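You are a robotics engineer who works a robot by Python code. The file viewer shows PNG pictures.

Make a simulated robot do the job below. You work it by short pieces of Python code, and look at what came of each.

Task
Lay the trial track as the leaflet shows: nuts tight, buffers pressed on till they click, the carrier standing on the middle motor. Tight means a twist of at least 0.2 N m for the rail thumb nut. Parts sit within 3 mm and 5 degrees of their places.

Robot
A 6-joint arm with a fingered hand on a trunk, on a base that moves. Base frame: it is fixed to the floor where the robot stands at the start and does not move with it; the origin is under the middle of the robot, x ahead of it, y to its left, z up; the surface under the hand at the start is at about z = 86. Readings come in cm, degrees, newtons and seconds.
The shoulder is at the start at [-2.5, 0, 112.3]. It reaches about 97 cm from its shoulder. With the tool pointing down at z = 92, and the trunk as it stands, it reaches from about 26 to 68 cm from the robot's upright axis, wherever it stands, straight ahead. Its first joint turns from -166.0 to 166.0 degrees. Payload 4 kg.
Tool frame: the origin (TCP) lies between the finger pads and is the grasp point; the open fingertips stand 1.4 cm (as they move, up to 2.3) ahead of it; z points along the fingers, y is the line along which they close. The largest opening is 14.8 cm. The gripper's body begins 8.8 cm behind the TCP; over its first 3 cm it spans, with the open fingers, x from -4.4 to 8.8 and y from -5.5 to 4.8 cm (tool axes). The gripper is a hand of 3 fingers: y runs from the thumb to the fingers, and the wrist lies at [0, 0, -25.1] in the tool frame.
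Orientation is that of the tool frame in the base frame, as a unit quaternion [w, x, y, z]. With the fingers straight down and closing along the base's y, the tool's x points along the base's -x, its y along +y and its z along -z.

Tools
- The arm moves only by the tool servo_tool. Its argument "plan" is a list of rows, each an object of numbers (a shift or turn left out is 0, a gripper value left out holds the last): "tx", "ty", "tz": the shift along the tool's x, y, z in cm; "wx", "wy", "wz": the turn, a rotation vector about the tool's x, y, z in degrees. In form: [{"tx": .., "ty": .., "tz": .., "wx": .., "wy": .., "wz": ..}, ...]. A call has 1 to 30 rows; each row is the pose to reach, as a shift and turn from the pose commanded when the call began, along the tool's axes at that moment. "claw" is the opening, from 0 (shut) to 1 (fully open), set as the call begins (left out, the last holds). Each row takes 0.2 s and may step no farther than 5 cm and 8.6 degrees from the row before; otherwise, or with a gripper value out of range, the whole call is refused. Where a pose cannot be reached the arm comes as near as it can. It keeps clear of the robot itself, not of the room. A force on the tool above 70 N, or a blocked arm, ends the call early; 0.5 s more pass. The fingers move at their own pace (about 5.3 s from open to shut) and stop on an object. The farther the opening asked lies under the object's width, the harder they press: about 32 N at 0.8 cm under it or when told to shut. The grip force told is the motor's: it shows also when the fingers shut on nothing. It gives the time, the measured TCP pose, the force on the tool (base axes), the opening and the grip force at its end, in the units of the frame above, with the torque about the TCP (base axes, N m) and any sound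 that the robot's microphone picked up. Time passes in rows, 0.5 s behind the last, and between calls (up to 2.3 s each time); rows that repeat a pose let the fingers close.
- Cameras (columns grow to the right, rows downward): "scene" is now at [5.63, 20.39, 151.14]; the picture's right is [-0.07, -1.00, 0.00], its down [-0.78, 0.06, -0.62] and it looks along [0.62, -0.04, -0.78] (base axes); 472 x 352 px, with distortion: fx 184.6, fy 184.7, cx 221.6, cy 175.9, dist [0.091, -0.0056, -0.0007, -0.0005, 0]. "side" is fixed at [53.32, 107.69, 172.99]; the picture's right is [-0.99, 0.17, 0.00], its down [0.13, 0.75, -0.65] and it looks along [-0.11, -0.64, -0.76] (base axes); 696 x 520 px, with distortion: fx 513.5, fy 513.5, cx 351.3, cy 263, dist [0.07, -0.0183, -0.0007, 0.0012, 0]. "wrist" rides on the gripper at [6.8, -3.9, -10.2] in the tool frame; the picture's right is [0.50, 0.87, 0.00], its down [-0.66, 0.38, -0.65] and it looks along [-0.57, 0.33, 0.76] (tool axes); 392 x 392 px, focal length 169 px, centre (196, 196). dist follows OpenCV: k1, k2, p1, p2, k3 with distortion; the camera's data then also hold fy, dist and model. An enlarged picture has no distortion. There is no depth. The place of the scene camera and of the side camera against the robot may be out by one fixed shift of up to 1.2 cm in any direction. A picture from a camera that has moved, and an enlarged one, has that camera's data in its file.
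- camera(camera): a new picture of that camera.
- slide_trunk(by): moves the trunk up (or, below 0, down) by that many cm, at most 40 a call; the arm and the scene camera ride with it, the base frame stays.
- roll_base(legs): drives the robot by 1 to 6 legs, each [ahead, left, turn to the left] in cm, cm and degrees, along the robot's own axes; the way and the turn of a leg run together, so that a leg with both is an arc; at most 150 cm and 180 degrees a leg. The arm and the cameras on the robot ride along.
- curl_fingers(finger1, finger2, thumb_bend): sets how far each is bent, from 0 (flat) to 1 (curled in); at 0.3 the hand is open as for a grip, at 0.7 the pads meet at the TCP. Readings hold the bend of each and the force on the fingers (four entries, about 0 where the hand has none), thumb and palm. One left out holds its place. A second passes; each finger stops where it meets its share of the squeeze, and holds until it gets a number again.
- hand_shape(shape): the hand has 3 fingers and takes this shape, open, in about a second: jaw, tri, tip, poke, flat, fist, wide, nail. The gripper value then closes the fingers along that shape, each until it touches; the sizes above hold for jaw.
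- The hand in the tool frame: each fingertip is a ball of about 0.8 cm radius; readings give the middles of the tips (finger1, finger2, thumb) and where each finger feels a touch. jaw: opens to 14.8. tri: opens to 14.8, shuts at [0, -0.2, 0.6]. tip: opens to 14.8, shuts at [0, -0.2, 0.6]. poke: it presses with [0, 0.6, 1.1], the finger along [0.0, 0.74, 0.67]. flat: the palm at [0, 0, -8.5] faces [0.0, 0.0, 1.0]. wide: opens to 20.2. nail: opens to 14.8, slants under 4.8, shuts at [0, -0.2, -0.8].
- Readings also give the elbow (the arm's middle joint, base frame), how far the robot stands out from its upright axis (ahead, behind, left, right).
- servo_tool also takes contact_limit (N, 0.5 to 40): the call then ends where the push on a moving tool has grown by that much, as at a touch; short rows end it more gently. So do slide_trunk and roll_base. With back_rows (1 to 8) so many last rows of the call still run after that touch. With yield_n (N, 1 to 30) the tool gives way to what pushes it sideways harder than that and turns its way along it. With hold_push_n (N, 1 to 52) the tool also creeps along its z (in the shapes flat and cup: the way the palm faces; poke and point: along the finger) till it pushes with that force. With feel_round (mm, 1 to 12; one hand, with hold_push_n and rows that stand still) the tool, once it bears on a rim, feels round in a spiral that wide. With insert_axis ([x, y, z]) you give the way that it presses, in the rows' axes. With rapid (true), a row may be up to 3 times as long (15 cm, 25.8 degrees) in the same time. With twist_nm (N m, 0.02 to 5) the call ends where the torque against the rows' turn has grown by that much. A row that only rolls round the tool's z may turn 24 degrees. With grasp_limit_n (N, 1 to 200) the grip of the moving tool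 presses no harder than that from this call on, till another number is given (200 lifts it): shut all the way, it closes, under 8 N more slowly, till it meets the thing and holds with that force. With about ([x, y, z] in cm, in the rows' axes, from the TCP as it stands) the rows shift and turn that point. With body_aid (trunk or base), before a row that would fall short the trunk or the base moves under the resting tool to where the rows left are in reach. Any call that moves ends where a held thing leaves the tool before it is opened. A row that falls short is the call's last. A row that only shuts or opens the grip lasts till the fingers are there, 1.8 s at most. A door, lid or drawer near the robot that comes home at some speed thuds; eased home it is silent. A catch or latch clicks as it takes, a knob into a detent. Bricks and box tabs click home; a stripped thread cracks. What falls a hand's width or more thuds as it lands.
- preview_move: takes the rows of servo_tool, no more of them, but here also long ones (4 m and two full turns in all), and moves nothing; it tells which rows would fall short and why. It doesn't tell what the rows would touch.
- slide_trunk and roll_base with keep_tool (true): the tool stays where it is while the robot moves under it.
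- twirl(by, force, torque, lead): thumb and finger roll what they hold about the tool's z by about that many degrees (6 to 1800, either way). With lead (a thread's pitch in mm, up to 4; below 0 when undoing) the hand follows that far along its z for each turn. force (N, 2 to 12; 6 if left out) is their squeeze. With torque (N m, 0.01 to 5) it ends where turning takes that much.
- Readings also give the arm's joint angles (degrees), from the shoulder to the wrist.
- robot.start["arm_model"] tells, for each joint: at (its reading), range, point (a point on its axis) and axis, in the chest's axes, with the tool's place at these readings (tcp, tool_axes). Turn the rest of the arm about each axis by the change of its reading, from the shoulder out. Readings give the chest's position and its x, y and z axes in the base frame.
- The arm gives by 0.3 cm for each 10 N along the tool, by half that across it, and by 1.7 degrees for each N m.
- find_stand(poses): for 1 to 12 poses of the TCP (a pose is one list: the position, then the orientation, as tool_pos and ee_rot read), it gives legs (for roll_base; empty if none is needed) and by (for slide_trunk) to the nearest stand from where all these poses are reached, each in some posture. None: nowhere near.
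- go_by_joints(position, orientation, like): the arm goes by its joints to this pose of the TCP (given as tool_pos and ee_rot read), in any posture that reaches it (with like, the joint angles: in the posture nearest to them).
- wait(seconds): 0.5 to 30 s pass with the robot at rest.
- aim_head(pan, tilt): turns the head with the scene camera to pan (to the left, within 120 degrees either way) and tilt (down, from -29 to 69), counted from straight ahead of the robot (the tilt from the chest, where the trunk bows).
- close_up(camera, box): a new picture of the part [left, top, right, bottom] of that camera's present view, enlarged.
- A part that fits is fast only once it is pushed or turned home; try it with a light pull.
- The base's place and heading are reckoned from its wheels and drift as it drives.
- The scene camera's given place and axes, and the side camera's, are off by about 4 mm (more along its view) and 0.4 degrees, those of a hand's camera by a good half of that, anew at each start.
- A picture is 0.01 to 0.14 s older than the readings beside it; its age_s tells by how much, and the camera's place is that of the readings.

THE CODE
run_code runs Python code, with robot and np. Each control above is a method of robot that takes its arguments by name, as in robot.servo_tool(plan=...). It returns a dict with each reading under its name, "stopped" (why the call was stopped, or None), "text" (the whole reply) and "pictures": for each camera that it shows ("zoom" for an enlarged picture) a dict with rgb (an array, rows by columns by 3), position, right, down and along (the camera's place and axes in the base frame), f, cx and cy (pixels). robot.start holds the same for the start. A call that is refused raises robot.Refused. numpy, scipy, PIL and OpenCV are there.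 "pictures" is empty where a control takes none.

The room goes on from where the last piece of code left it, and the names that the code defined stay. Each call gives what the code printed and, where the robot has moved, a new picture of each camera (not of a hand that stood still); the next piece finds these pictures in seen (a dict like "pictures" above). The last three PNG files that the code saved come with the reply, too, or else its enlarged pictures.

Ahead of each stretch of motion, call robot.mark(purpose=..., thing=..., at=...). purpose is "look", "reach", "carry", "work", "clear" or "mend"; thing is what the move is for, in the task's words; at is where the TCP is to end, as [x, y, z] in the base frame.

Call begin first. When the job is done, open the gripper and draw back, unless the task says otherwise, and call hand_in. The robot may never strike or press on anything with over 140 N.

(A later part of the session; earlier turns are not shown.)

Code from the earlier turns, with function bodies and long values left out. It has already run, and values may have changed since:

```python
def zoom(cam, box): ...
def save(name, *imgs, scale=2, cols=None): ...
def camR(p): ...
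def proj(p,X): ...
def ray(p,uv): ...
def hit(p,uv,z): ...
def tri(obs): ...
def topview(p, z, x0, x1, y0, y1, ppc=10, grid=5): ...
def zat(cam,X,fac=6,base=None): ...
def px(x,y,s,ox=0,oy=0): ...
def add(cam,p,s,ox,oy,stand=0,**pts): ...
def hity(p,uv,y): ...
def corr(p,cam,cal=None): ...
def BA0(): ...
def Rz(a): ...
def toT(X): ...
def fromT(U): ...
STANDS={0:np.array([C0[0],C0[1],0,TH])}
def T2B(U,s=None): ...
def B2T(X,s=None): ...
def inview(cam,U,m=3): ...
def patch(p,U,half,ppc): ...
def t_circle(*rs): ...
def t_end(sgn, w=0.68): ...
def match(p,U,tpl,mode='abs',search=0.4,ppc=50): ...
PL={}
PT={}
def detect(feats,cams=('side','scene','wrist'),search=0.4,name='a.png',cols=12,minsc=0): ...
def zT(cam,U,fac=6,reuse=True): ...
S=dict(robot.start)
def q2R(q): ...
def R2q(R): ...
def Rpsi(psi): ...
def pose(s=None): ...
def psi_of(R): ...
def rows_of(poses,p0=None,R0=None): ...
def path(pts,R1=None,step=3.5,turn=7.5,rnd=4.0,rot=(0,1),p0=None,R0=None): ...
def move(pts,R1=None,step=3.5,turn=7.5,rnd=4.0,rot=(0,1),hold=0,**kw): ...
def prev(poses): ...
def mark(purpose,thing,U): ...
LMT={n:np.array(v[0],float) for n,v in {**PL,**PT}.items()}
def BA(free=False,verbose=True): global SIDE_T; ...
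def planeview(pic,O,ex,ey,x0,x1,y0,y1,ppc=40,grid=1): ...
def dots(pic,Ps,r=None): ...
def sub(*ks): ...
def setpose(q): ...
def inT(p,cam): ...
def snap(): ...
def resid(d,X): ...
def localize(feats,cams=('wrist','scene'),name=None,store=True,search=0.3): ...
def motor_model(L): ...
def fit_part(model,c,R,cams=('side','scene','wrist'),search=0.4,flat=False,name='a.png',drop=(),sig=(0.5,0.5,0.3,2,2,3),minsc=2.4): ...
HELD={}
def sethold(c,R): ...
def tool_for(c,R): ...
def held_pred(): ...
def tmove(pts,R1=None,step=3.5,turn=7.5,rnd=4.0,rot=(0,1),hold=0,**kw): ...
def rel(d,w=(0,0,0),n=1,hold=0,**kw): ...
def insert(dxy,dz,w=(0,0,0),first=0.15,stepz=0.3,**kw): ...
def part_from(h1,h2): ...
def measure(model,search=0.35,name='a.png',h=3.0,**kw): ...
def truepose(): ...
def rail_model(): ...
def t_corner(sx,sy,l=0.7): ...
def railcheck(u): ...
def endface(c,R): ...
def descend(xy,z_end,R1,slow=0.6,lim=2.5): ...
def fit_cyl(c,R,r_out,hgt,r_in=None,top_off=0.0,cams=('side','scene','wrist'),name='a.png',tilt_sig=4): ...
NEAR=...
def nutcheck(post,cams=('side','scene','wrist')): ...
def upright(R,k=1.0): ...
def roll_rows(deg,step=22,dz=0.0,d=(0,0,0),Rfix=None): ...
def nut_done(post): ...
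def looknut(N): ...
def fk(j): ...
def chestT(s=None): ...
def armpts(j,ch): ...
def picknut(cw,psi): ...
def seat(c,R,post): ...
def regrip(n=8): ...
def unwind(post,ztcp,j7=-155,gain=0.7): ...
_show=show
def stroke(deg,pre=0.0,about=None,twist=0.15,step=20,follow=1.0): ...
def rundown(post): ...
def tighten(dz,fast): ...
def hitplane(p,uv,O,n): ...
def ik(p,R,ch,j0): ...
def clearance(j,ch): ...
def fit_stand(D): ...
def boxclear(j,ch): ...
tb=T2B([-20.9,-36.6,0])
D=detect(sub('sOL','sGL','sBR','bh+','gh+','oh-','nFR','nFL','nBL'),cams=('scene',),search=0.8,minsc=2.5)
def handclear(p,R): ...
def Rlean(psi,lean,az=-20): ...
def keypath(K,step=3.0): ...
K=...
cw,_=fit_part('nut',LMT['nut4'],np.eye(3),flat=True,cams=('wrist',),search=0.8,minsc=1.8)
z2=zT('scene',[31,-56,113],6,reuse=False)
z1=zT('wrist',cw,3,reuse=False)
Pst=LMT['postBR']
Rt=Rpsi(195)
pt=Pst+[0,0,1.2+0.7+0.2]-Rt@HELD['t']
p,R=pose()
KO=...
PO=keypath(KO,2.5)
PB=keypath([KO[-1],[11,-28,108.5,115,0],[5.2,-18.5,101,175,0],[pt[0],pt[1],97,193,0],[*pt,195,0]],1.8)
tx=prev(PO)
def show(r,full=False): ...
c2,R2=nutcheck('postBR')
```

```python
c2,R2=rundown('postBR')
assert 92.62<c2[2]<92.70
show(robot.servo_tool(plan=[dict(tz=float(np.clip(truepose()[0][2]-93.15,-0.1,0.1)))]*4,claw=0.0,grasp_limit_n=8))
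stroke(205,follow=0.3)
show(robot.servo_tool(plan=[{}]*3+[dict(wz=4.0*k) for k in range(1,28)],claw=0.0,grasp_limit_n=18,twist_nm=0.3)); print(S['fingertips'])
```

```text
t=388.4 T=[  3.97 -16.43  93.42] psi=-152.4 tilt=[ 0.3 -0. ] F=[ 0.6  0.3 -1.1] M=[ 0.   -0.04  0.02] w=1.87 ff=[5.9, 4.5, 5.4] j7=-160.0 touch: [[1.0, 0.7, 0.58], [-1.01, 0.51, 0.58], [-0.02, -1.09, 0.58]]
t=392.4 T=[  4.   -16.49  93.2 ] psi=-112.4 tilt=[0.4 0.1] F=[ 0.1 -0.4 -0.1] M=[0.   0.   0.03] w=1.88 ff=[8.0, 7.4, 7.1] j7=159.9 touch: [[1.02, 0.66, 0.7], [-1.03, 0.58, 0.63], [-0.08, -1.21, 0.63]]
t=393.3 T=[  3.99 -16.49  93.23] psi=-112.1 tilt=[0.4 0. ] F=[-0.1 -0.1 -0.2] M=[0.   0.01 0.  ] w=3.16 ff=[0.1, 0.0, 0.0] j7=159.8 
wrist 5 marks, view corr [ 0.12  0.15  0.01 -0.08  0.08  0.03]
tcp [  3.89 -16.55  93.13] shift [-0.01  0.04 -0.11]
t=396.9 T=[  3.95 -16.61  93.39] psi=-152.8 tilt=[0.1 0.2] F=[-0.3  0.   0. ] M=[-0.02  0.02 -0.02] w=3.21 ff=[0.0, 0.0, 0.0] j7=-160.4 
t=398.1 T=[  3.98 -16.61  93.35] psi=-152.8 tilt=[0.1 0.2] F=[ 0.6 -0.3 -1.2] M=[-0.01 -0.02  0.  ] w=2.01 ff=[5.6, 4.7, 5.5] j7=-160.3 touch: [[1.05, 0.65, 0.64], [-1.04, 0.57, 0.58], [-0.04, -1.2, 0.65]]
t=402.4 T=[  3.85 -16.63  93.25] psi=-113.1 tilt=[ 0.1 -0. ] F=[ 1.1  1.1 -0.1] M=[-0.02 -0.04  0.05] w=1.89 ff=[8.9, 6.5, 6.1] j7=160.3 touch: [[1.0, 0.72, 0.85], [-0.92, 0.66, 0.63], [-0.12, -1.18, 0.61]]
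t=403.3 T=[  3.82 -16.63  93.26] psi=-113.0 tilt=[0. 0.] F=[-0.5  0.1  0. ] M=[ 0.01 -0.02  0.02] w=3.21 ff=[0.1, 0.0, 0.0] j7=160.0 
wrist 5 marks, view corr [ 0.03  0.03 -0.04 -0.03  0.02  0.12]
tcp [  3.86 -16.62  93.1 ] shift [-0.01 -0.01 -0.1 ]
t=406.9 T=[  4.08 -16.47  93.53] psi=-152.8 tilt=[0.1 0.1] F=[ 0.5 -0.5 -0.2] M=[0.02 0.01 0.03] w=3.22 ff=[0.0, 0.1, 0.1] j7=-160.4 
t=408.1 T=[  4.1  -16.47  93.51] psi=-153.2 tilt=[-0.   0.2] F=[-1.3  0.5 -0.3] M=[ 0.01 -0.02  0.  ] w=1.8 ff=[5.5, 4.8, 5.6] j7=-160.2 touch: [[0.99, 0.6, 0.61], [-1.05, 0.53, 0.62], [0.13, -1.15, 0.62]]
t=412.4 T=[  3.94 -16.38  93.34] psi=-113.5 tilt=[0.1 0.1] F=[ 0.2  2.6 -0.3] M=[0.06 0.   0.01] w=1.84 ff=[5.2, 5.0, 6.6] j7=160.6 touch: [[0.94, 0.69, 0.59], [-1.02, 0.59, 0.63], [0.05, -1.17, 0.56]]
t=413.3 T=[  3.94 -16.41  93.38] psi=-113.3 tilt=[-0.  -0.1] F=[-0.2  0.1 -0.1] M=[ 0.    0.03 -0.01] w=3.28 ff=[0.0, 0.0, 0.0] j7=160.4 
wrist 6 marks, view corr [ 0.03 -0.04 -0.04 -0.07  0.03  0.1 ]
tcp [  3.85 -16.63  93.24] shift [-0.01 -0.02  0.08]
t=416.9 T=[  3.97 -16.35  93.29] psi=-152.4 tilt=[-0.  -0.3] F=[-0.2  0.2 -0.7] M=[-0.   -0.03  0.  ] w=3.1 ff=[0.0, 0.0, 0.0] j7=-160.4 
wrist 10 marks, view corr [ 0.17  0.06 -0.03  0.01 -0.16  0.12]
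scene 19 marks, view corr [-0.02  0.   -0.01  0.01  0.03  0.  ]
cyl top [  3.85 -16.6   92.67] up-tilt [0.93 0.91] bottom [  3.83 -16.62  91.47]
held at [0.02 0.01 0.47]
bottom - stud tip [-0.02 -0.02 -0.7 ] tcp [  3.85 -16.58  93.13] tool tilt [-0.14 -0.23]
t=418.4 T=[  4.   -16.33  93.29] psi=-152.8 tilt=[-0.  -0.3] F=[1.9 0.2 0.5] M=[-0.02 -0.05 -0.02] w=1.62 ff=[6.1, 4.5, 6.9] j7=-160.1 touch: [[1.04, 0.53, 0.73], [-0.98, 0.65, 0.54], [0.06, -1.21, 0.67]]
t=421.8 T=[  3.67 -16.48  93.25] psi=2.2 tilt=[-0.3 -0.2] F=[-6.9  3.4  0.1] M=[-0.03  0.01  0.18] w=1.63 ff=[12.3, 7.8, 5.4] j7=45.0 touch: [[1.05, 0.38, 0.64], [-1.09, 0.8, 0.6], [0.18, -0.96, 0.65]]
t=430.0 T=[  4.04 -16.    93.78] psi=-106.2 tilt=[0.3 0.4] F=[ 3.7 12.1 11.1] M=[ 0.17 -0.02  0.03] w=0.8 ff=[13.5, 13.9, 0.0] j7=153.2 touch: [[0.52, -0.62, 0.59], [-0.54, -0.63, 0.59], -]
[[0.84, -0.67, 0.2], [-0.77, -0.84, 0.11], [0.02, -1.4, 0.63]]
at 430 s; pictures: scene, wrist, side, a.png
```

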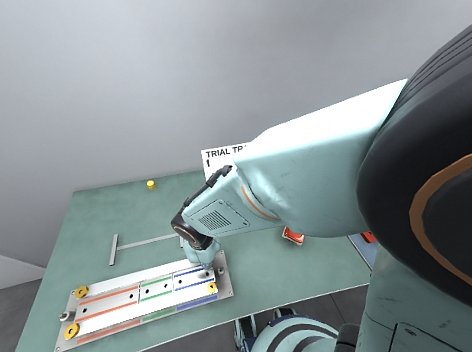

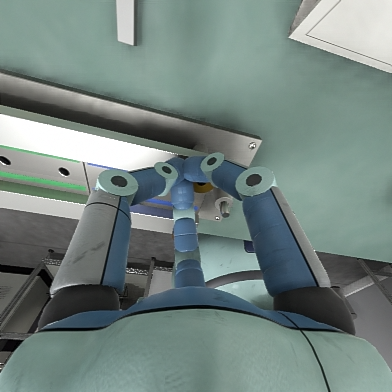

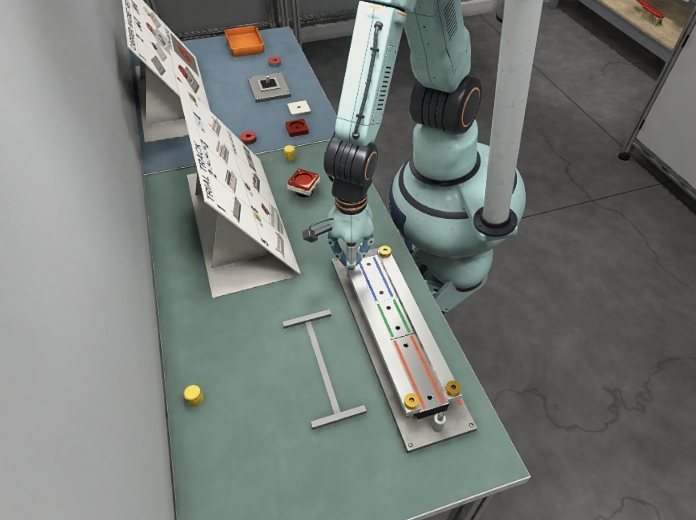

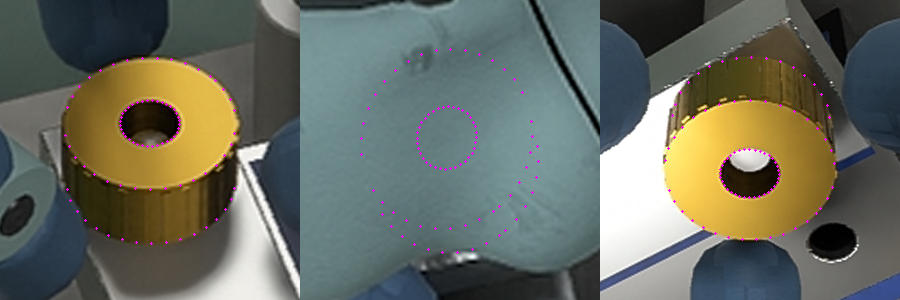

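```python
print([l for l in S['text'].split('\n') if l.split(':')[0] not in robot.start])
mark("mend","fourth rail thumb nut",[3.85,-16.6,93.12])
show(robot.servo_tool(plan=[{'tz':-0.5}]*6,claw=0.24))
snap(); localize(sub(*NEAR),cams=('wrist',),store=False)
p0,R0=truepose(); d=R0.T@(np.array([3.85,-16.6,93.13])-p0); print(p0,d,S['fingertips'])
assert S['width']>3.2
show(robot.servo_tool(plan=roll_rows(-50,step=20,d=d)))
c2,R2=nutcheck('postBR')
```

```text
['touch: [[0.52, -0.62, 0.59], [-0.54, -0.63, 0.59], -]']
t=431.5 T=[  3.99 -16.53  93.87] psi=-105.9 tilt=[0. 0.] F=[ 0.2 -0.5 -0.2] M=[ 0.01 -0.03  0.03] w=3.51 ff=[0.0, 0.1, 0.0] j7=152.8 
wrist 7 marks, view corr [ 0.06 -0.03  0.05 -0.13  0.04  0.04]
[  3.85 -16.63  93.64] [-0.01 -0.03  0.51] [[2.29, 1.36, 0.59], [-2.22, 1.28, 0.56], [0.05, -2.64, 0.58]]
t=433.0 T=[  3.9  -16.45  93.28] psi=-55.7 tilt=[ 0.2 -0.1] F=[-1.2 -0.8  0.9] M=[ 0.03 -0.02 -0.03] w=3.51 ff=[0.1, 0.0, 0.1] j7=103.4 
wrist 6 marks, view corr [-0.05  0.09  0.04 -0.04  0.04  0.04]
scene 19 marks, view corr [-0.03 -0.01 -0.   -0.    0.03 -0.  ]
cyl top [  3.87 -16.55  92.64] up-tilt [ 0.65 -0.  ] bottom [  3.86 -16.55  91.44]
held at [0.04 0.04 0.46]
bottom - stud tip [ 0.01  0.05 -0.72] tcp [  3.82 -16.53  93.1 ] tool tilt [ 0.27 -0.27]
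at 433 s; pictures: scene, wrist, side, a.png
```

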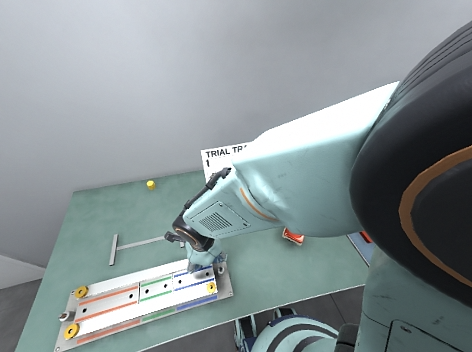

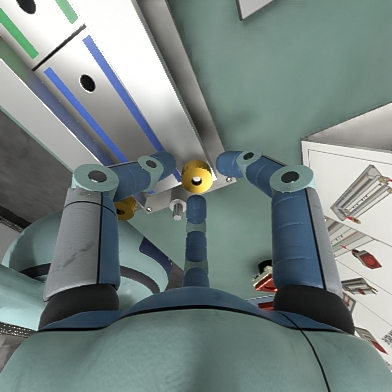

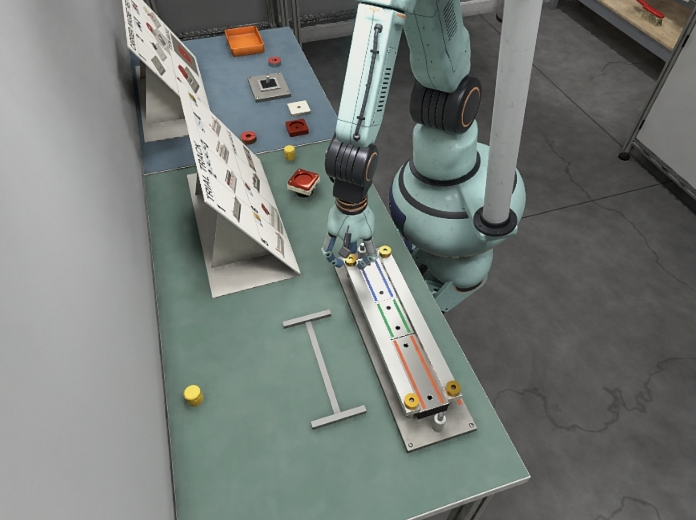

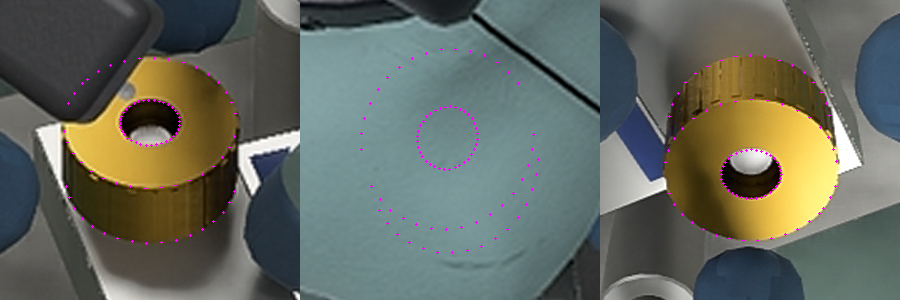

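```python
mark("work","fourth rail thumb nut",[3.85,-16.6,93.1])
p0,R0=truepose(); d=R0.T@np.array([0.02,-0.05,0.0])
show(robot.servo_tool(plan=[dict(tx=float(d[0]),ty=float(d[1]))]*8,claw=0.0,grasp_limit_n=18))
r=show(robot.servo_tool(plan=[dict(wz=3.5*k) for k in range(1,13)],twist_nm=0.28)); print(S['fingertips'])
```

```text
t=435.6 T=[  3.91 -16.41  93.24] psi=-55.9 tilt=[ 0.2 -0.1] F=[0.6 1.7 0. ] M=[-0.02  0.02  0.  ] w=1.78 ff=[11.7, 11.7, 13.8] j7=103.5 touch: [[1.06, 0.74, 0.59], [-1.1, 0.65, 0.72], [-0.07, -1.0, 0.6]]
t=438.2 T=[  3.75 -16.37  93.31] psi=-77.4 tilt=[-0.   0.2] F=[-1.5  3.5  0.5] M=[ 0.03 -0.05  0.33] w=1.82 ff=[20.1, 12.2, 18.2] j7=124.4 touch: [[1.25, 0.49, 0.7], [-0.97, 0.17, 0.45], [0.1, -0.97, 0.48]] | stopped in row 7: the torque grew by the amount asked; the commanded pose i
[[1.64, 0.69, 0.55], [-1.52, 0.27, 0.4], [0.03, -1.52, 0.46]]
at 438 s; pictures: scene, wrist, side
```

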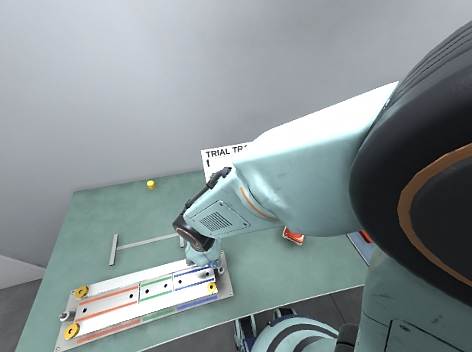

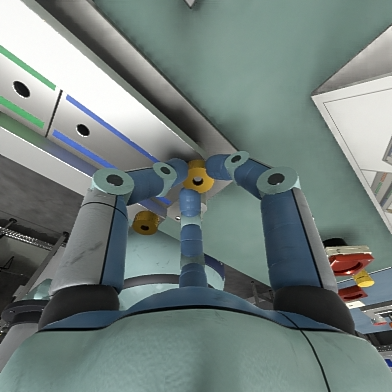

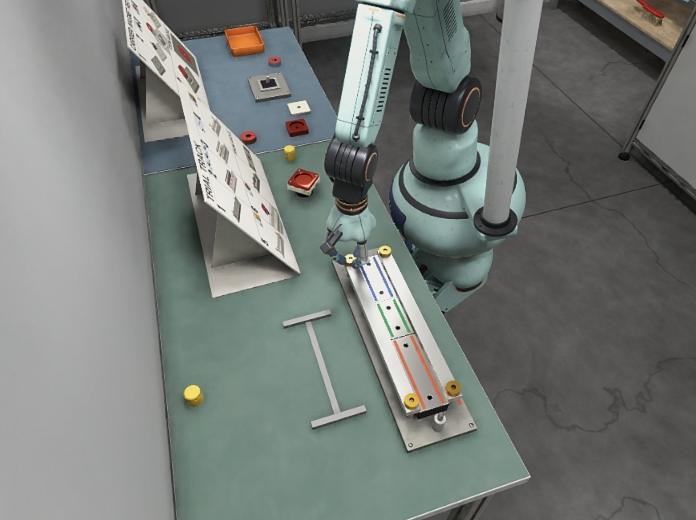

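```python
nut_done('postBR')
snap(); localize(sub(*NEAR),cams=('scene',),store=False)
for n_ in('buf1','buf2'):
    c_,_=fit_cyl(LMT[n_],np.eye(3),1.4,3.0,None,top_off=0.2,cams=('side','scene'),name=n_+'.png',tilt_sig=0.1); LMT[n_]=c_
p,_=pose()
mark("clear","fourth rail thumb nut",[p[0],p[1],96])
show(robot.servo_tool(plan=[{'tz':-0.1}]*3,claw=0.3))
N=LMT['buf2']; mark("reach","right buffer",[N[0],N[1],88.6])
p,_=pose()
move([[p[0],p[1],96.5],[N[0],N[1],95],[N[0],N[1],91.2]],Rpsi(-77),rnd=2.0,step=3.8)
PT.pop('buf2')
snap(); cw,_=fit_cyl(N,np.eye(3),1.4,3.0,None,top_off=0.2,cams=('wrist',),tilt_sig=0.1); print(truepose()[0])
```

```text
scene 20 marks, view corr [-0.02 -0.    0.02 -0.01  0.02  0.01]
cyl top [39.4   1.36 88.79] up-tilt [-0.02  0.03] bottom [39.4   1.36 85.79]
cyl top [  6.35 -62.03  88.8 ] up-tilt [-0.    0.08] bottom [  6.35 -62.04  85.8 ]
t=439.7 T=[  3.73 -16.58  93.33] psi=-77.8 tilt=[-0.   0.1] F=[ 1.1  0.5 -0.1] M=[-0.03  0.03  0.  ] w=4.47 ff=[0.0, 0.0, 0.1] j7=124.4 
t=443.3 T=[  6.55 -61.88  91.45] psi=-77.0 tilt=[-0.2  0.1] F=[-0.1  0.8  0.9] M=[0.02 0.01 0.  ] w=4.47 ff=[0.0, 0.0, 0.0] j7=29.8 
cyl top [  6.26 -61.86  88.73] up-tilt [ 0.04 -0.01] bottom [  6.25 -61.86  85.73]
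[  6.46 -61.69  91.03]
at 443 s; pictures: scene, wrist, side, buf1.png, buf2.png, a.png
```

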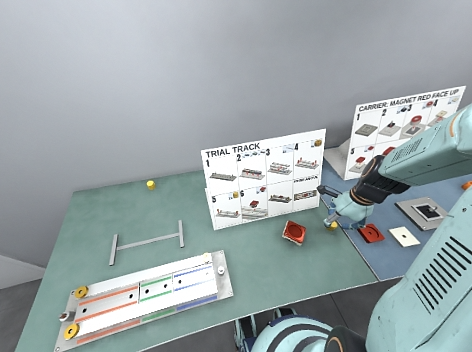

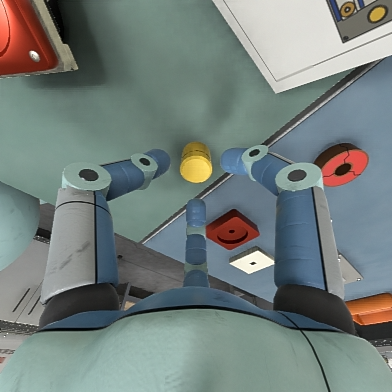

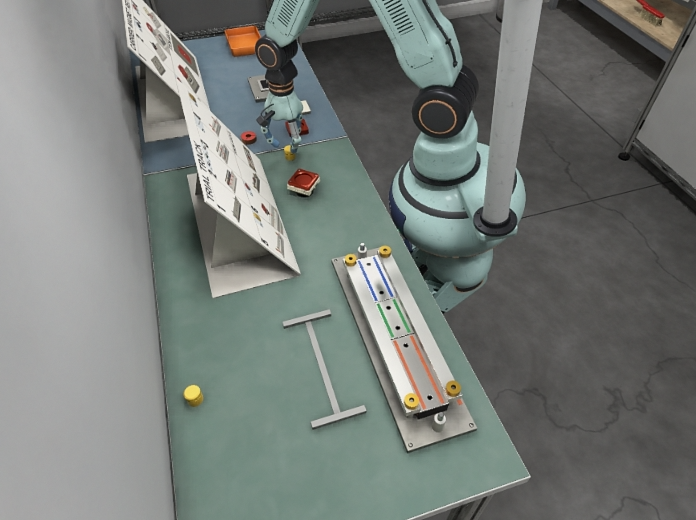

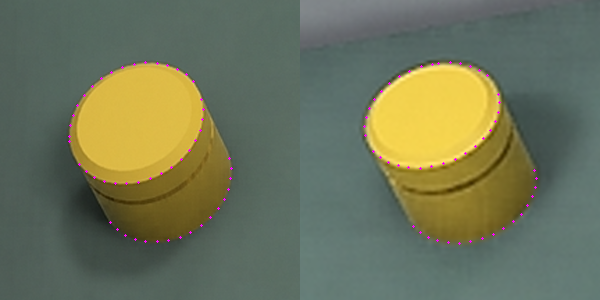

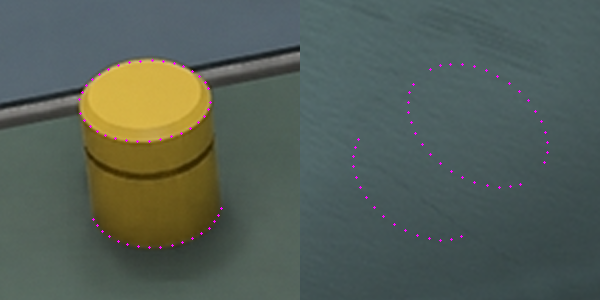

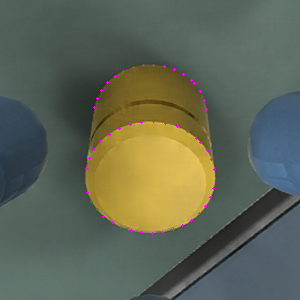

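```python
def fitbuf(c,R,**kw): return fit_cyl(c,R,1.4,3.0,None,top_off=0.2,**kw)
def pickbuf(cw,psi):
    tmove([cw+[0,0,1.6],cw+[0,0,-0.15]],Rpsi(psi),step=1.0,rnd=0.3,contact_limit=4)
    assert not S['stopped']
    show(robot.servo_tool(plan=[{}],claw=0.0,grasp_limit_n=12))
    assert min(S['finger forces'][0],S['finger forces'][1],S['finger forces'][4])>3.5
    snap(); c,R=fitbuf(truepose()[0]+[0,0,0.15],np.eye(3),cams=('wrist',),name=None,tilt_sig=0.5); sethold(c,R)
def bufcheck(post,cams=('side','wrist')):
    snap(); localize(sub(*[n for n in NEAR if n!=post])); c,R=fitbuf(*held_pred(),cams=cams); sethold(c,R)
    print('bottom - pin tip',c-3*R[:,2]-LMT[post],'tcp',truepose()[0],'tool tilt',np.degrees(truepose()[1][:2,2])); return c,R
pickbuf(cw,-77)
Pst=LMT['bufR']; Rt=Rpsi(-75); pt=Pst+[0,0,3+0.7]-Rt@HELD['t']; p,_=truepose()
mark("carry","right buffer",pt-[0,0,2.7])
tmove([[p[0],p[1],97.5],[pt[0],pt[1],97.8],pt],Rt,rnd=3.0,step=3.5)
c2,R2=bufcheck('bufR',cams=('side','scene','wrist'))
```

```text
t=444.9 T=[  6.4  -62.23  88.74] psi=-76.9 tilt=[ 0.1 -0.1] F=[ 0.3 -0.5  0.7] M=[ 0.    0.02 -0.04] w=4.47 ff=[0.0, 0.0, 0.0] j7=27.4 
t=446.2 T=[  6.4  -62.21  88.74] psi=-76.9 tilt=[ 0.1 -0.1] F=[0.5 0.6 1.2] M=[ 0.    0.02 -0.01] w=2.3 ff=[7.3, 6.4, 7.1] j7=27.4 touch: [[1.12, 0.62, 0.61], [-1.25, 0.64, 0.57], [0.1, -1.45, 0.59]]
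cyl top [  6.21 -62.06  88.69] up-tilt [-0.35  0.23] bottom [  6.23 -62.07  85.69]
held at [-0.05 -0.15 -0.21]
t=450.0 T=[  0.1  -20.28  95.95] psi=-75.4 tilt=[-0.3 -0. ] F=[ 0.1 -0.3 -0.5] M=[ 0.    0.   -0.03] w=2.5 ff=[8.0, 6.5, 8.5] j7=120.0 touch: [[1.13, 0.66, 0.6], [-1.19, 0.6, 0.49], [0.03, -1.64, 0.47]]
wrist 4 marks, view corr [ 0.09  0.03 -0.03  0.02  0.07 -0.06]
scene 17 marks, view corr [-0.03  0.01  0.01  0.01  0.02  0.  ]
cyl top [  0.02 -20.21  95.87] up-tilt [1.3 0.6] bottom [ -0.05 -20.24  92.87]
held at [-0.02 -0.16 -0.26]
bottom - pin tip [-0.05 -0.04  0.9 ] tcp [  0.08 -20.35  95.61] tool tilt [-0.15 -0.19]
at 450 s; pictures: scene, wrist, side, a.png
```

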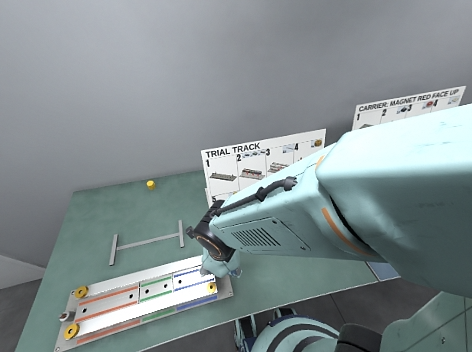

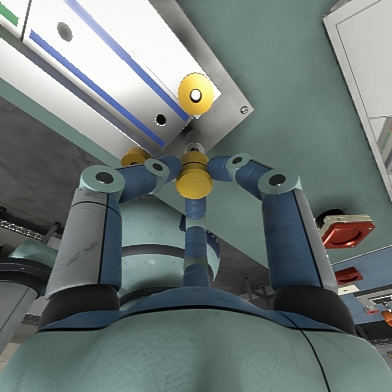

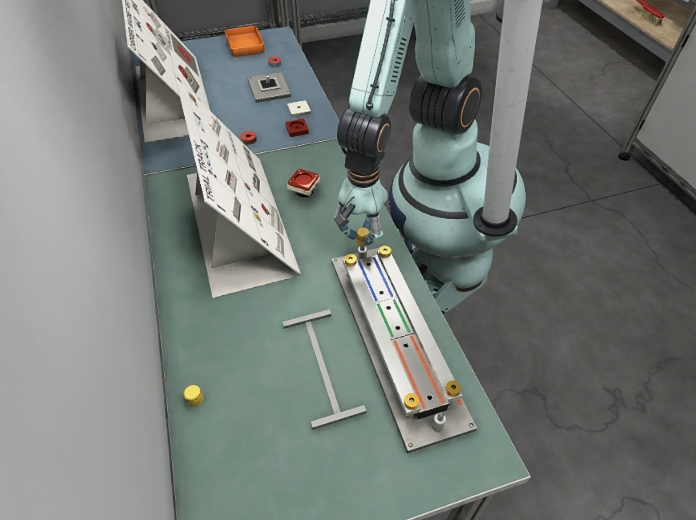

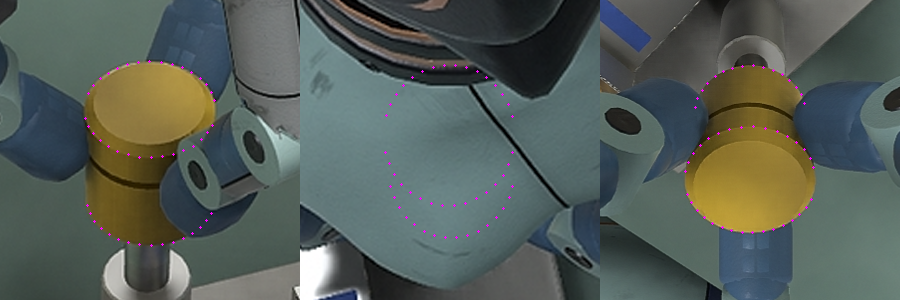

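```python
insert([0.03,0.03],3.1,first=0.4,stepz=0.3,contact_limit=5)
c2,R2=bufcheck('bufR')
```

```text
t=452.7 T=[  0.15 -20.12  93.31] psi=-75.4 tilt=[-0.2  0.1] F=[-1.2  0.1  1.5] M=[ 0.04 -0.03 -0.03] w=2.54 ff=[10.3, 9.6, 11.5] j7=121.6 touch: [[1.14, 0.61, 0.65], [-1.18, 0.58, 0.52], [0.06, -1.58, 0.5]] | heard: snap | stopped in row 11: the force on the tool changed by as much as was asked; t
wrist 5 marks, view corr [ 0.13  0.1   0.04  0.03  0.06 -0.04]
scene 17 marks, view corr [-0.01  0.01  0.    0.01  0.02  0.  ]
cyl top [ -0.   -20.21  93.37] up-tilt [ 0.16 -0.02] bottom [ -0.01 -20.21  90.37]
held at [-0.06 -0.15 -0.29]
bottom - pin tip [-0.01 -0.02 -1.61] tcp [  0.1  -20.34  93.07] tool tilt [-0.12 -0.06]
at 453 s; pictures: scene, wrist, side, a.png
```

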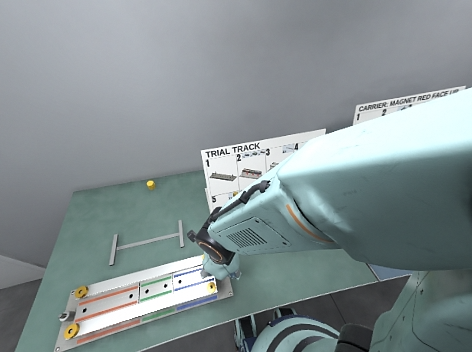

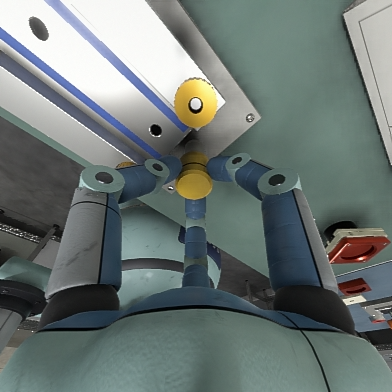

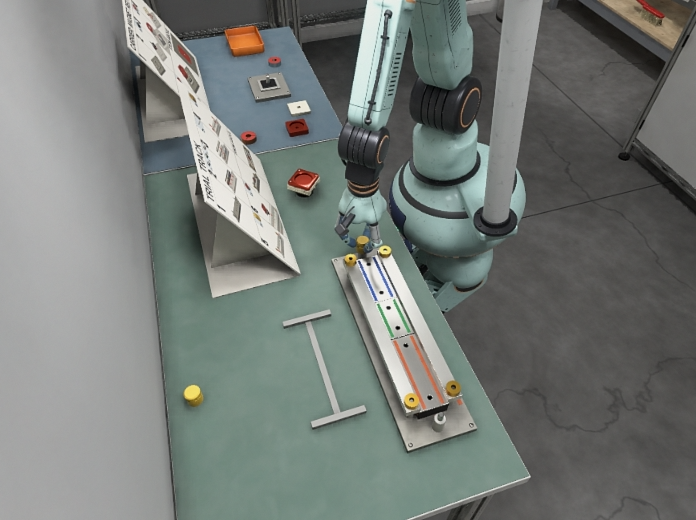

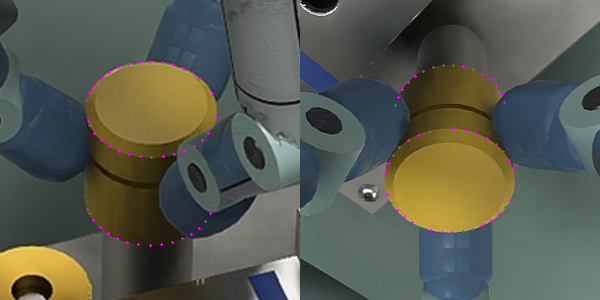

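```python
for cam in('side','scene'):
    z1=zT(cam,[0,20.2,90.3],6,reuse=False)
    print(cam,[(round(float(z),2),round(match(z1,[0,20.2,z],t_circle(0.98),'abs',0.02)[2],2)) for z in np.arange(89.9,90.7,0.1)])
z1=zT('side',[0,-20.2,90.3],6,reuse=False); z2=zT('side',[0,20.2,90.3],6,reuse=False)
ring=lambda v,z,r:[[r*np.cos(a),v+r*np.sin(a),z] for a in np.linspace(0,6.28,16)]
save('a.png',z1['rgb'][130:390,220:480],dots(z2,ring(20.2,90.38,1.0))[130:390,220:480],scale=2)
```

```text
side [(89.9, 1.5), (90.0, 1.95), (90.1, 2.9), (90.2, 3.4), (90.3, 3.41), (90.4, 3.38), (90.5, 3.28), (90.6, 3.01)]
scene [(89.9, 1.29), (90.0, 1.57), (90.1, 2.02), (90.2, 3.22), (90.3, 3.21), (90.4, 3.16), (90.5, 2.53), (90.6, 1.63)]
at 453 s; pictures: a.png
```

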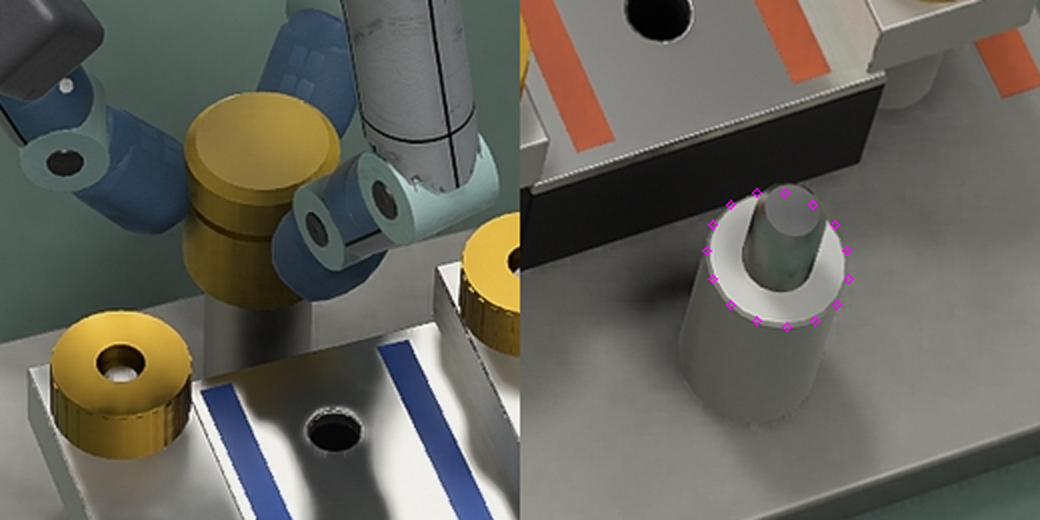

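```python
mark("work","right buffer",truepose()[0]+[0,0,0.3])
r=show(robot.servo_tool(plan=[dict(tz=-0.1),dict(tz=-0.2)]+[dict(tz=-0.3)]*3)); print(r.get('mean force'))
c2,R2=bufcheck('bufR')
```

```text
t=453.8 T=[  0.12 -20.26  93.48] psi=-75.4 tilt=[-0.2  0.1] F=[-0.6  0.4 -6.2] M=[ 0.02 -0.01 -0.04] w=2.41 ff=[9.8, 8.8, 10.7] j7=121.5 touch: [[1.09, 0.55, 0.62], [-1.14, 0.54, 0.54], [0.02, -1.59, 0.64]]
[-1.11, -0.75, -6.56]
wrist 5 marks, view corr [ 0.12 -0.01  0.06  0.07  0.09  0.03]
scene 17 marks, view corr [-0.05 -0.    0.01 -0.01  0.04 -0.01]
cyl top [ -0.02 -20.23  93.35] up-tilt [-0.01  0.04] bottom [ -0.02 -20.23  90.35]
held at [-0.08 -0.16 -0.16]
bottom - pin tip [-0.02 -0.03 -1.63] tcp [  0.1  -20.36  93.18] tool tilt [-0.16 -0.04]
at 454 s; pictures: scene, wrist, side, a.png
```

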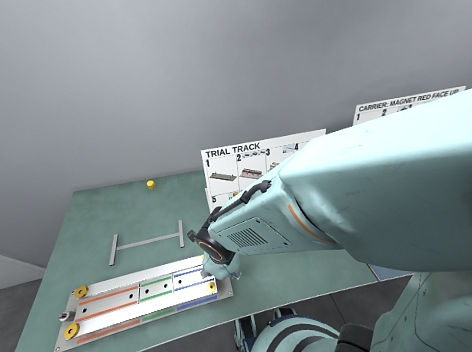

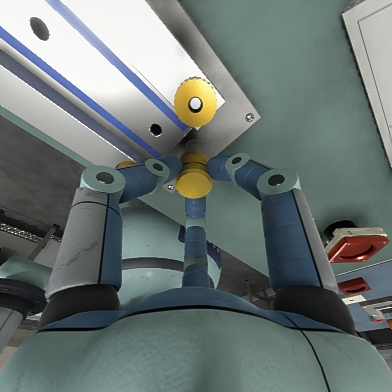

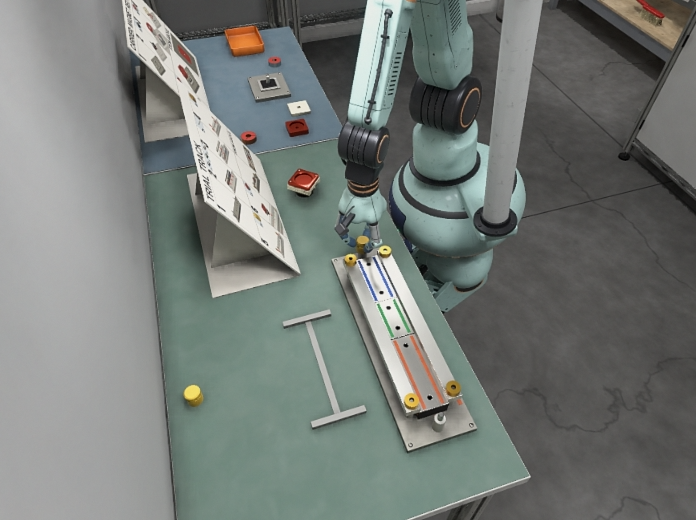

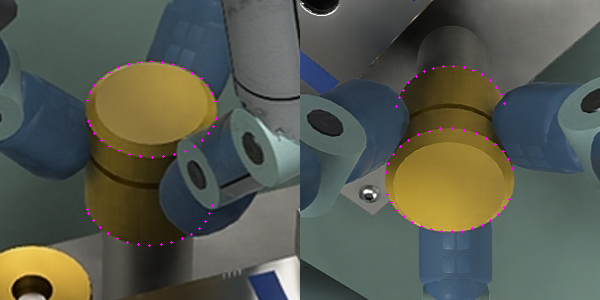

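```python
PL.pop('bufR')
b0=B2T([*S['robot x, y, heading'][:2],0]); st4=np.array([-25,-16,b0[2]]); off=b0-st4
for nm,U,ps in [('buf1',[39.4,1.36,88.6],0),('buf1 up',[38,1.36,97],0),('bufL',[0,20.2,93],-20),('bufL up',[0,20.2,98],-20),('carrier',[6.2,-47.4,89.5],40),('green',[1,-1.5,94],0),('green up',[1,-1.5,100],0)]:
    tx=prev([(np.array(U)+off,Rpsi(ps))]).split('\n')[0]; print(nm,tx); assert 'every row' in tx
p,_=pose()
mark("clear","right buffer",[10,-19,99])
show(robot.servo_tool(plan=[{'tz':0.2}]*3,claw=0.3))
p,_=pose()
move([[p[0],p[1],98.5],[10,-17,99]],Rpsi(-45),rnd=2.5,rot=(0.25,1))
N=LMT['buf1']; mark("reach","left buffer",[N[0],N[1],88.6])
tb=T2B(st4); d=Rz(-S['robot x, y, heading'][2])[:2,:2]@(tb[:2]-np.array(S['robot x, y, heading'][:2])); print(d)
show(robot.roll_base(legs=[[float(d[0]),float(d[1]),0]])); print(S['stopped'])
STANDS[4]=STANDS[3].copy(); ST=4
snap()
D=detect(sub('sOL','sGL','sBR','bh+','gh+','oh-','nFR','nFL','nBL','nBR'),cams=('scene',),search=0.9,minsc=2.5); fit_stand(D)
snap(); localize(sub(*NEAR)); print('base',B2T([*S['robot x, y, heading'][:2],0]))
```

```text
buf1 every row is in reach
buf1 up every row is in reach
bufL every row is in reach
bufL up every row is in reach
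carrier would fall short: row 1 (row 1: joint 3 at its end (1 is at the shoulder); short by 42.4 cm and 99.0 degrees; another posture of the arm reaches the last pose; with body_aid the robot looks for a place from which the rows are in reach)
Traceback (most recent call last):
  File "code91", line 5, in <module>
    tx=prev([(np.array(U)+off,Rpsi(ps))]).split('\n')[0]; print(nm,tx); assert 'every row' in tx
                                                                               ^^^^^^^^^^^^^^^^^
AssertionError
at 454 s; pictures: scene, wrist, side
```

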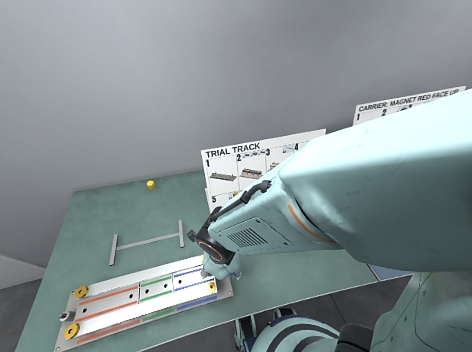

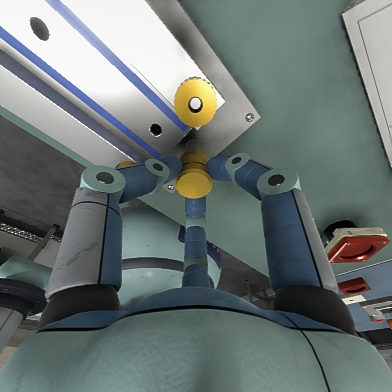

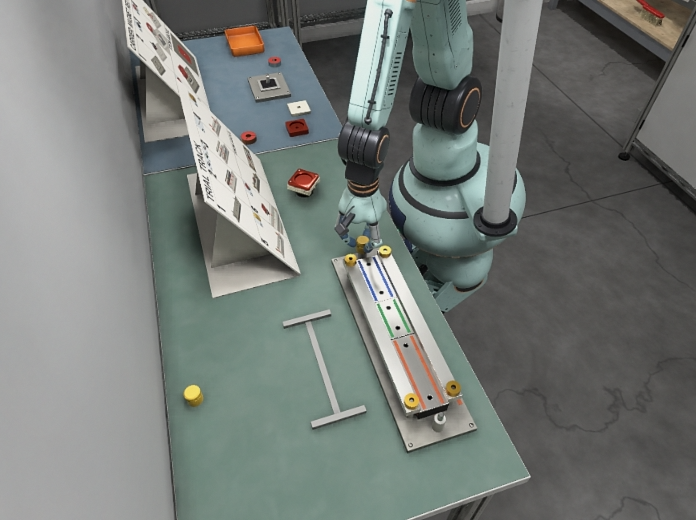

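```python
for nm,U,ps in [('carrier',[6.2,-47.4,89.5],40),('green',[1,-1.5,94],0),('green up',[1,-1.5,100],0)]:
    tx=prev([(np.array([10,-16,98])+off,Rpsi(0)),(np.array(U)+off,Rpsi(ps))]).split('\n')[0]; print(nm,tx); assert 'every row' in tx
mark("clear","right buffer",[10,-17,99])
show(robot.servo_tool(plan=[{'tz':0.2}]*3,claw=0.3))
p,_=pose()
move([[p[0],p[1],98.5],[10,-17,99]],Rpsi(-45),rnd=2.5,rot=(0.25,1))
N=LMT['buf1']; mark("reach","left buffer",[N[0],N[1],88.6])
tb=T2B(st4); d=Rz(-S['robot x, y, heading'][2])[:2,:2]@(tb[:2]-np.array(S['robot x, y, heading'][:2])); print(d)
show(robot.roll_base(legs=[[float(d[0]),float(d[1]),0]])); print(S['stopped'])
STANDS[4]=STANDS[3].copy(); ST=4
snap()
D=detect(sub('sOL','sGL','sBR','bh+','gh+','oh-','nFR','nFL','nBL','nBR'),cams=('scene',),search=0.9,minsc=2.5); fit_stand(D)
snap(); localize(sub(*NEAR)); print('base',B2T([*S['robot x, y, heading'][:2],0]))
```

```text
carrier every row is in reach
green every row is in reach
green up every row is in reach
t=454.8 T=[  0.21 -20.19  93.53] psi=-75.4 tilt=[-0.2  0.1] F=[ 0.1 -0.6 -0.5] M=[-0.01 -0.04  0.01] w=4.51 ff=[0.0, 0.0, 0.1] j7=121.5 
t=456.7 T=[ 10.09 -17.08  98.77] psi=-44.7 tilt=[ 0.1 -0.1] F=[ 0.2 -0.5  0.1] M=[-0.02  0.02  0.01] w=4.5 ff=[0.0, 0.1, 0.0] j7=81.9 
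[-6.81 20.42]
t=459.2 T=[ 6.42  4.72 98.85] psi=-44.7 tilt=[ 0.3 -0. ] F=[ 0.5 -0.5 -0.6] M=[-0.01 -0.01  0.03] w=4.5 ff=[0.0, 0.0, 0.1] j7=82.2 
None
stand [34.93 54.32 -0.15  9.03] max res 0.015397893453069855
wrist 7 marks, view corr [ 0.09  0.01 -0.01 -0.07  0.02  0.03]
scene 21 marks, view corr [ 0.    0.01 -0.01  0.02 -0.   -0.01]
base [-24.78 -15.35   0.15]
at 459 s; pictures: scene, wrist, side, a.png
```

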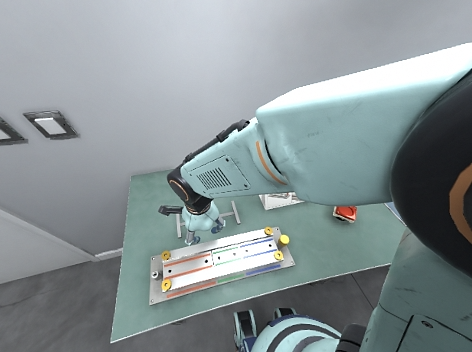

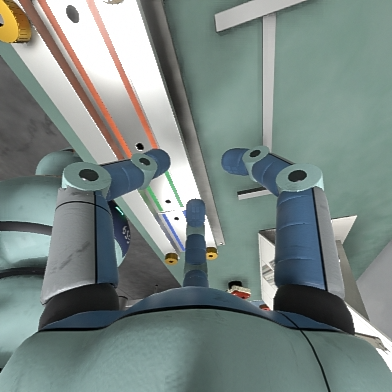

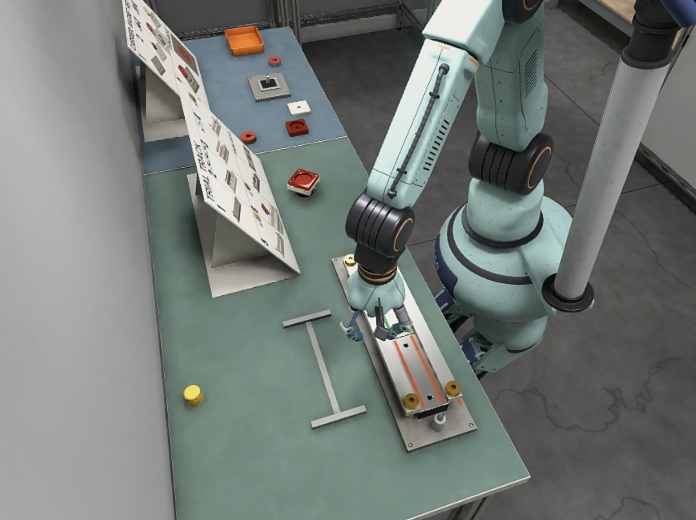

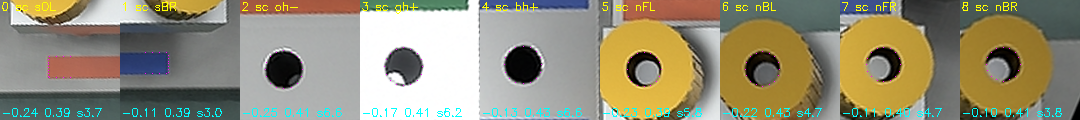

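```python
Rg=Rlean(0,2.5,az=0)
move([[N[0]-1.2,N[1],95],[N[0]-0.2,N[1],91.3]],Rg,rnd=3.0,step=3.5,rot=(0,0.75))
PT.pop('buf1')
snap(); cw,_=fitbuf(N,np.eye(3),cams=('wrist',),tilt_sig=0.1); print(truepose()[0])
```

```text
t=462.1 T=[39.33  1.62 91.14] psi=-0.2 tilt=[ 2.3 -0.1] F=[-0.5 -0.4 -0.4] M=[0.01 0.01 0.01] w=4.5 ff=[0.0, 0.0, 0.0] j7=16.5 
cyl top [39.52  1.35 88.69] up-tilt [-0.    0.03] bottom [39.52  1.34 85.69]
[39.17  1.54 90.83]
at 462 s; pictures: scene, wrist, side, a.png
```

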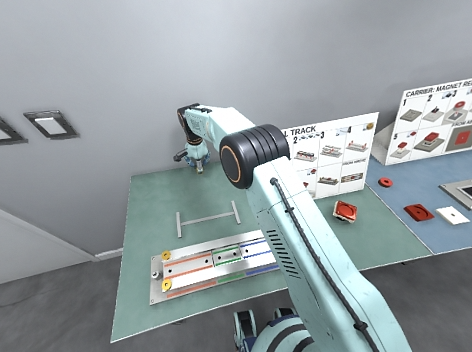

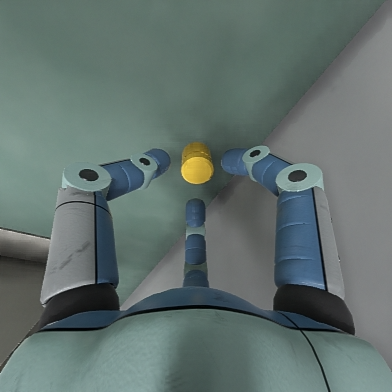

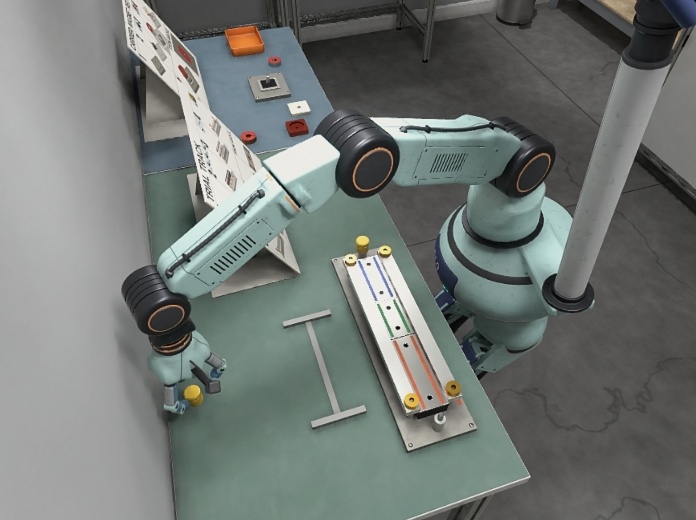

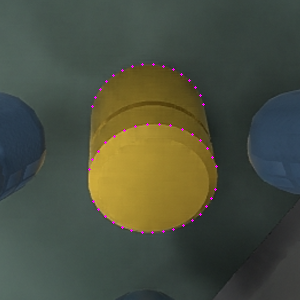

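```python
tmove([cw+[-0.1,0,1.6],cw+[-0.1,0,-0.15]],Rg,step=1.0,rnd=0.3,contact_limit=4)
assert not S['stopped']
show(robot.servo_tool(plan=[{}],claw=0.0,grasp_limit_n=12))
assert min(S['finger forces'][0],S['finger forces'][1],S['finger forces'][4])>3.5
snap(); c2,R2=fitbuf(truepose()[0]+[0,0,0.15],np.eye(3),cams=('wrist',),name=None,tilt_sig=0.5); sethold(c2,R2)
Pst=LMT['bufL']; pt,Rt=tool_for(Pst+[0,0,3.7],Rz(-42)); p,_=truepose()
mark("carry","left buffer",pt-[0,0,2.3])
tmove([[p[0]-1.2,p[1],96],[pt[0],pt[1],98.3],pt],Rt,rnd=3.0,step=3.5,rot=(0.2,0.95))
c2,R2=bufcheck('bufL',cams=('side','scene','wrist'))
```

```text
t=463.5 T=[39.34  1.3  88.79] psi=0.3 tilt=[ 2.5 -0.1] F=[0.  0.  0.3] M=[-0.02  0.03  0.02] w=4.5 ff=[0.0, 0.0, 0.0] j7=15.7 
t=465.1 T=[39.32  1.29 88.81] psi=0.3 tilt=[ 2.5 -0.1] F=[ 0.3  0.2 -0.2] M=[-0.01  0.01 -0.02] w=2.42 ff=[10.3, 10.1, 9.9] j7=15.7 touch: [[1.19, 0.59, 0.46], [-1.26, 0.71, 0.46], [-0.17, -1.37, 0.61]]
cyl top [39.33  0.98 88.9 ] up-tilt [-0.94 -0.58] bottom [39.38  1.01 85.9 ]
held at [-0.2   0.01 -0.17]
t=469.0 T=[ 0.17 20.74 95.81] psi=-41.8 tilt=[ 0.5 -1.4] F=[-0.3  0.2 -0.5] M=[-0.   -0.03 -0.02] w=2.44 ff=[7.6, 7.7, 7.7] j7=105.2 touch: [[1.07, 0.59, 0.58], [-1.43, 0.66, 0.44], [-0.12, -1.45, 0.59]]
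wrist 10 marks, view corr [-0.01 -0.05  0.04  0.03 -0.   -0.01]
scene 4 marks, view corr [-0.    0.   -0.    0.01 -0.01 -0.01]
cyl top [-0.01 20.46 95.69] up-tilt [-0.48 -0.37] bottom [ 0.01 20.48 92.69]
held at [-0.18  0.02 -0.18]
bottom - pin tip [0.01 0.29 0.71] tcp [ 0.1  20.6  95.51] tool tilt [ 0.57 -1.53]
at 469 s; pictures: scene, wrist, side, a.png
```

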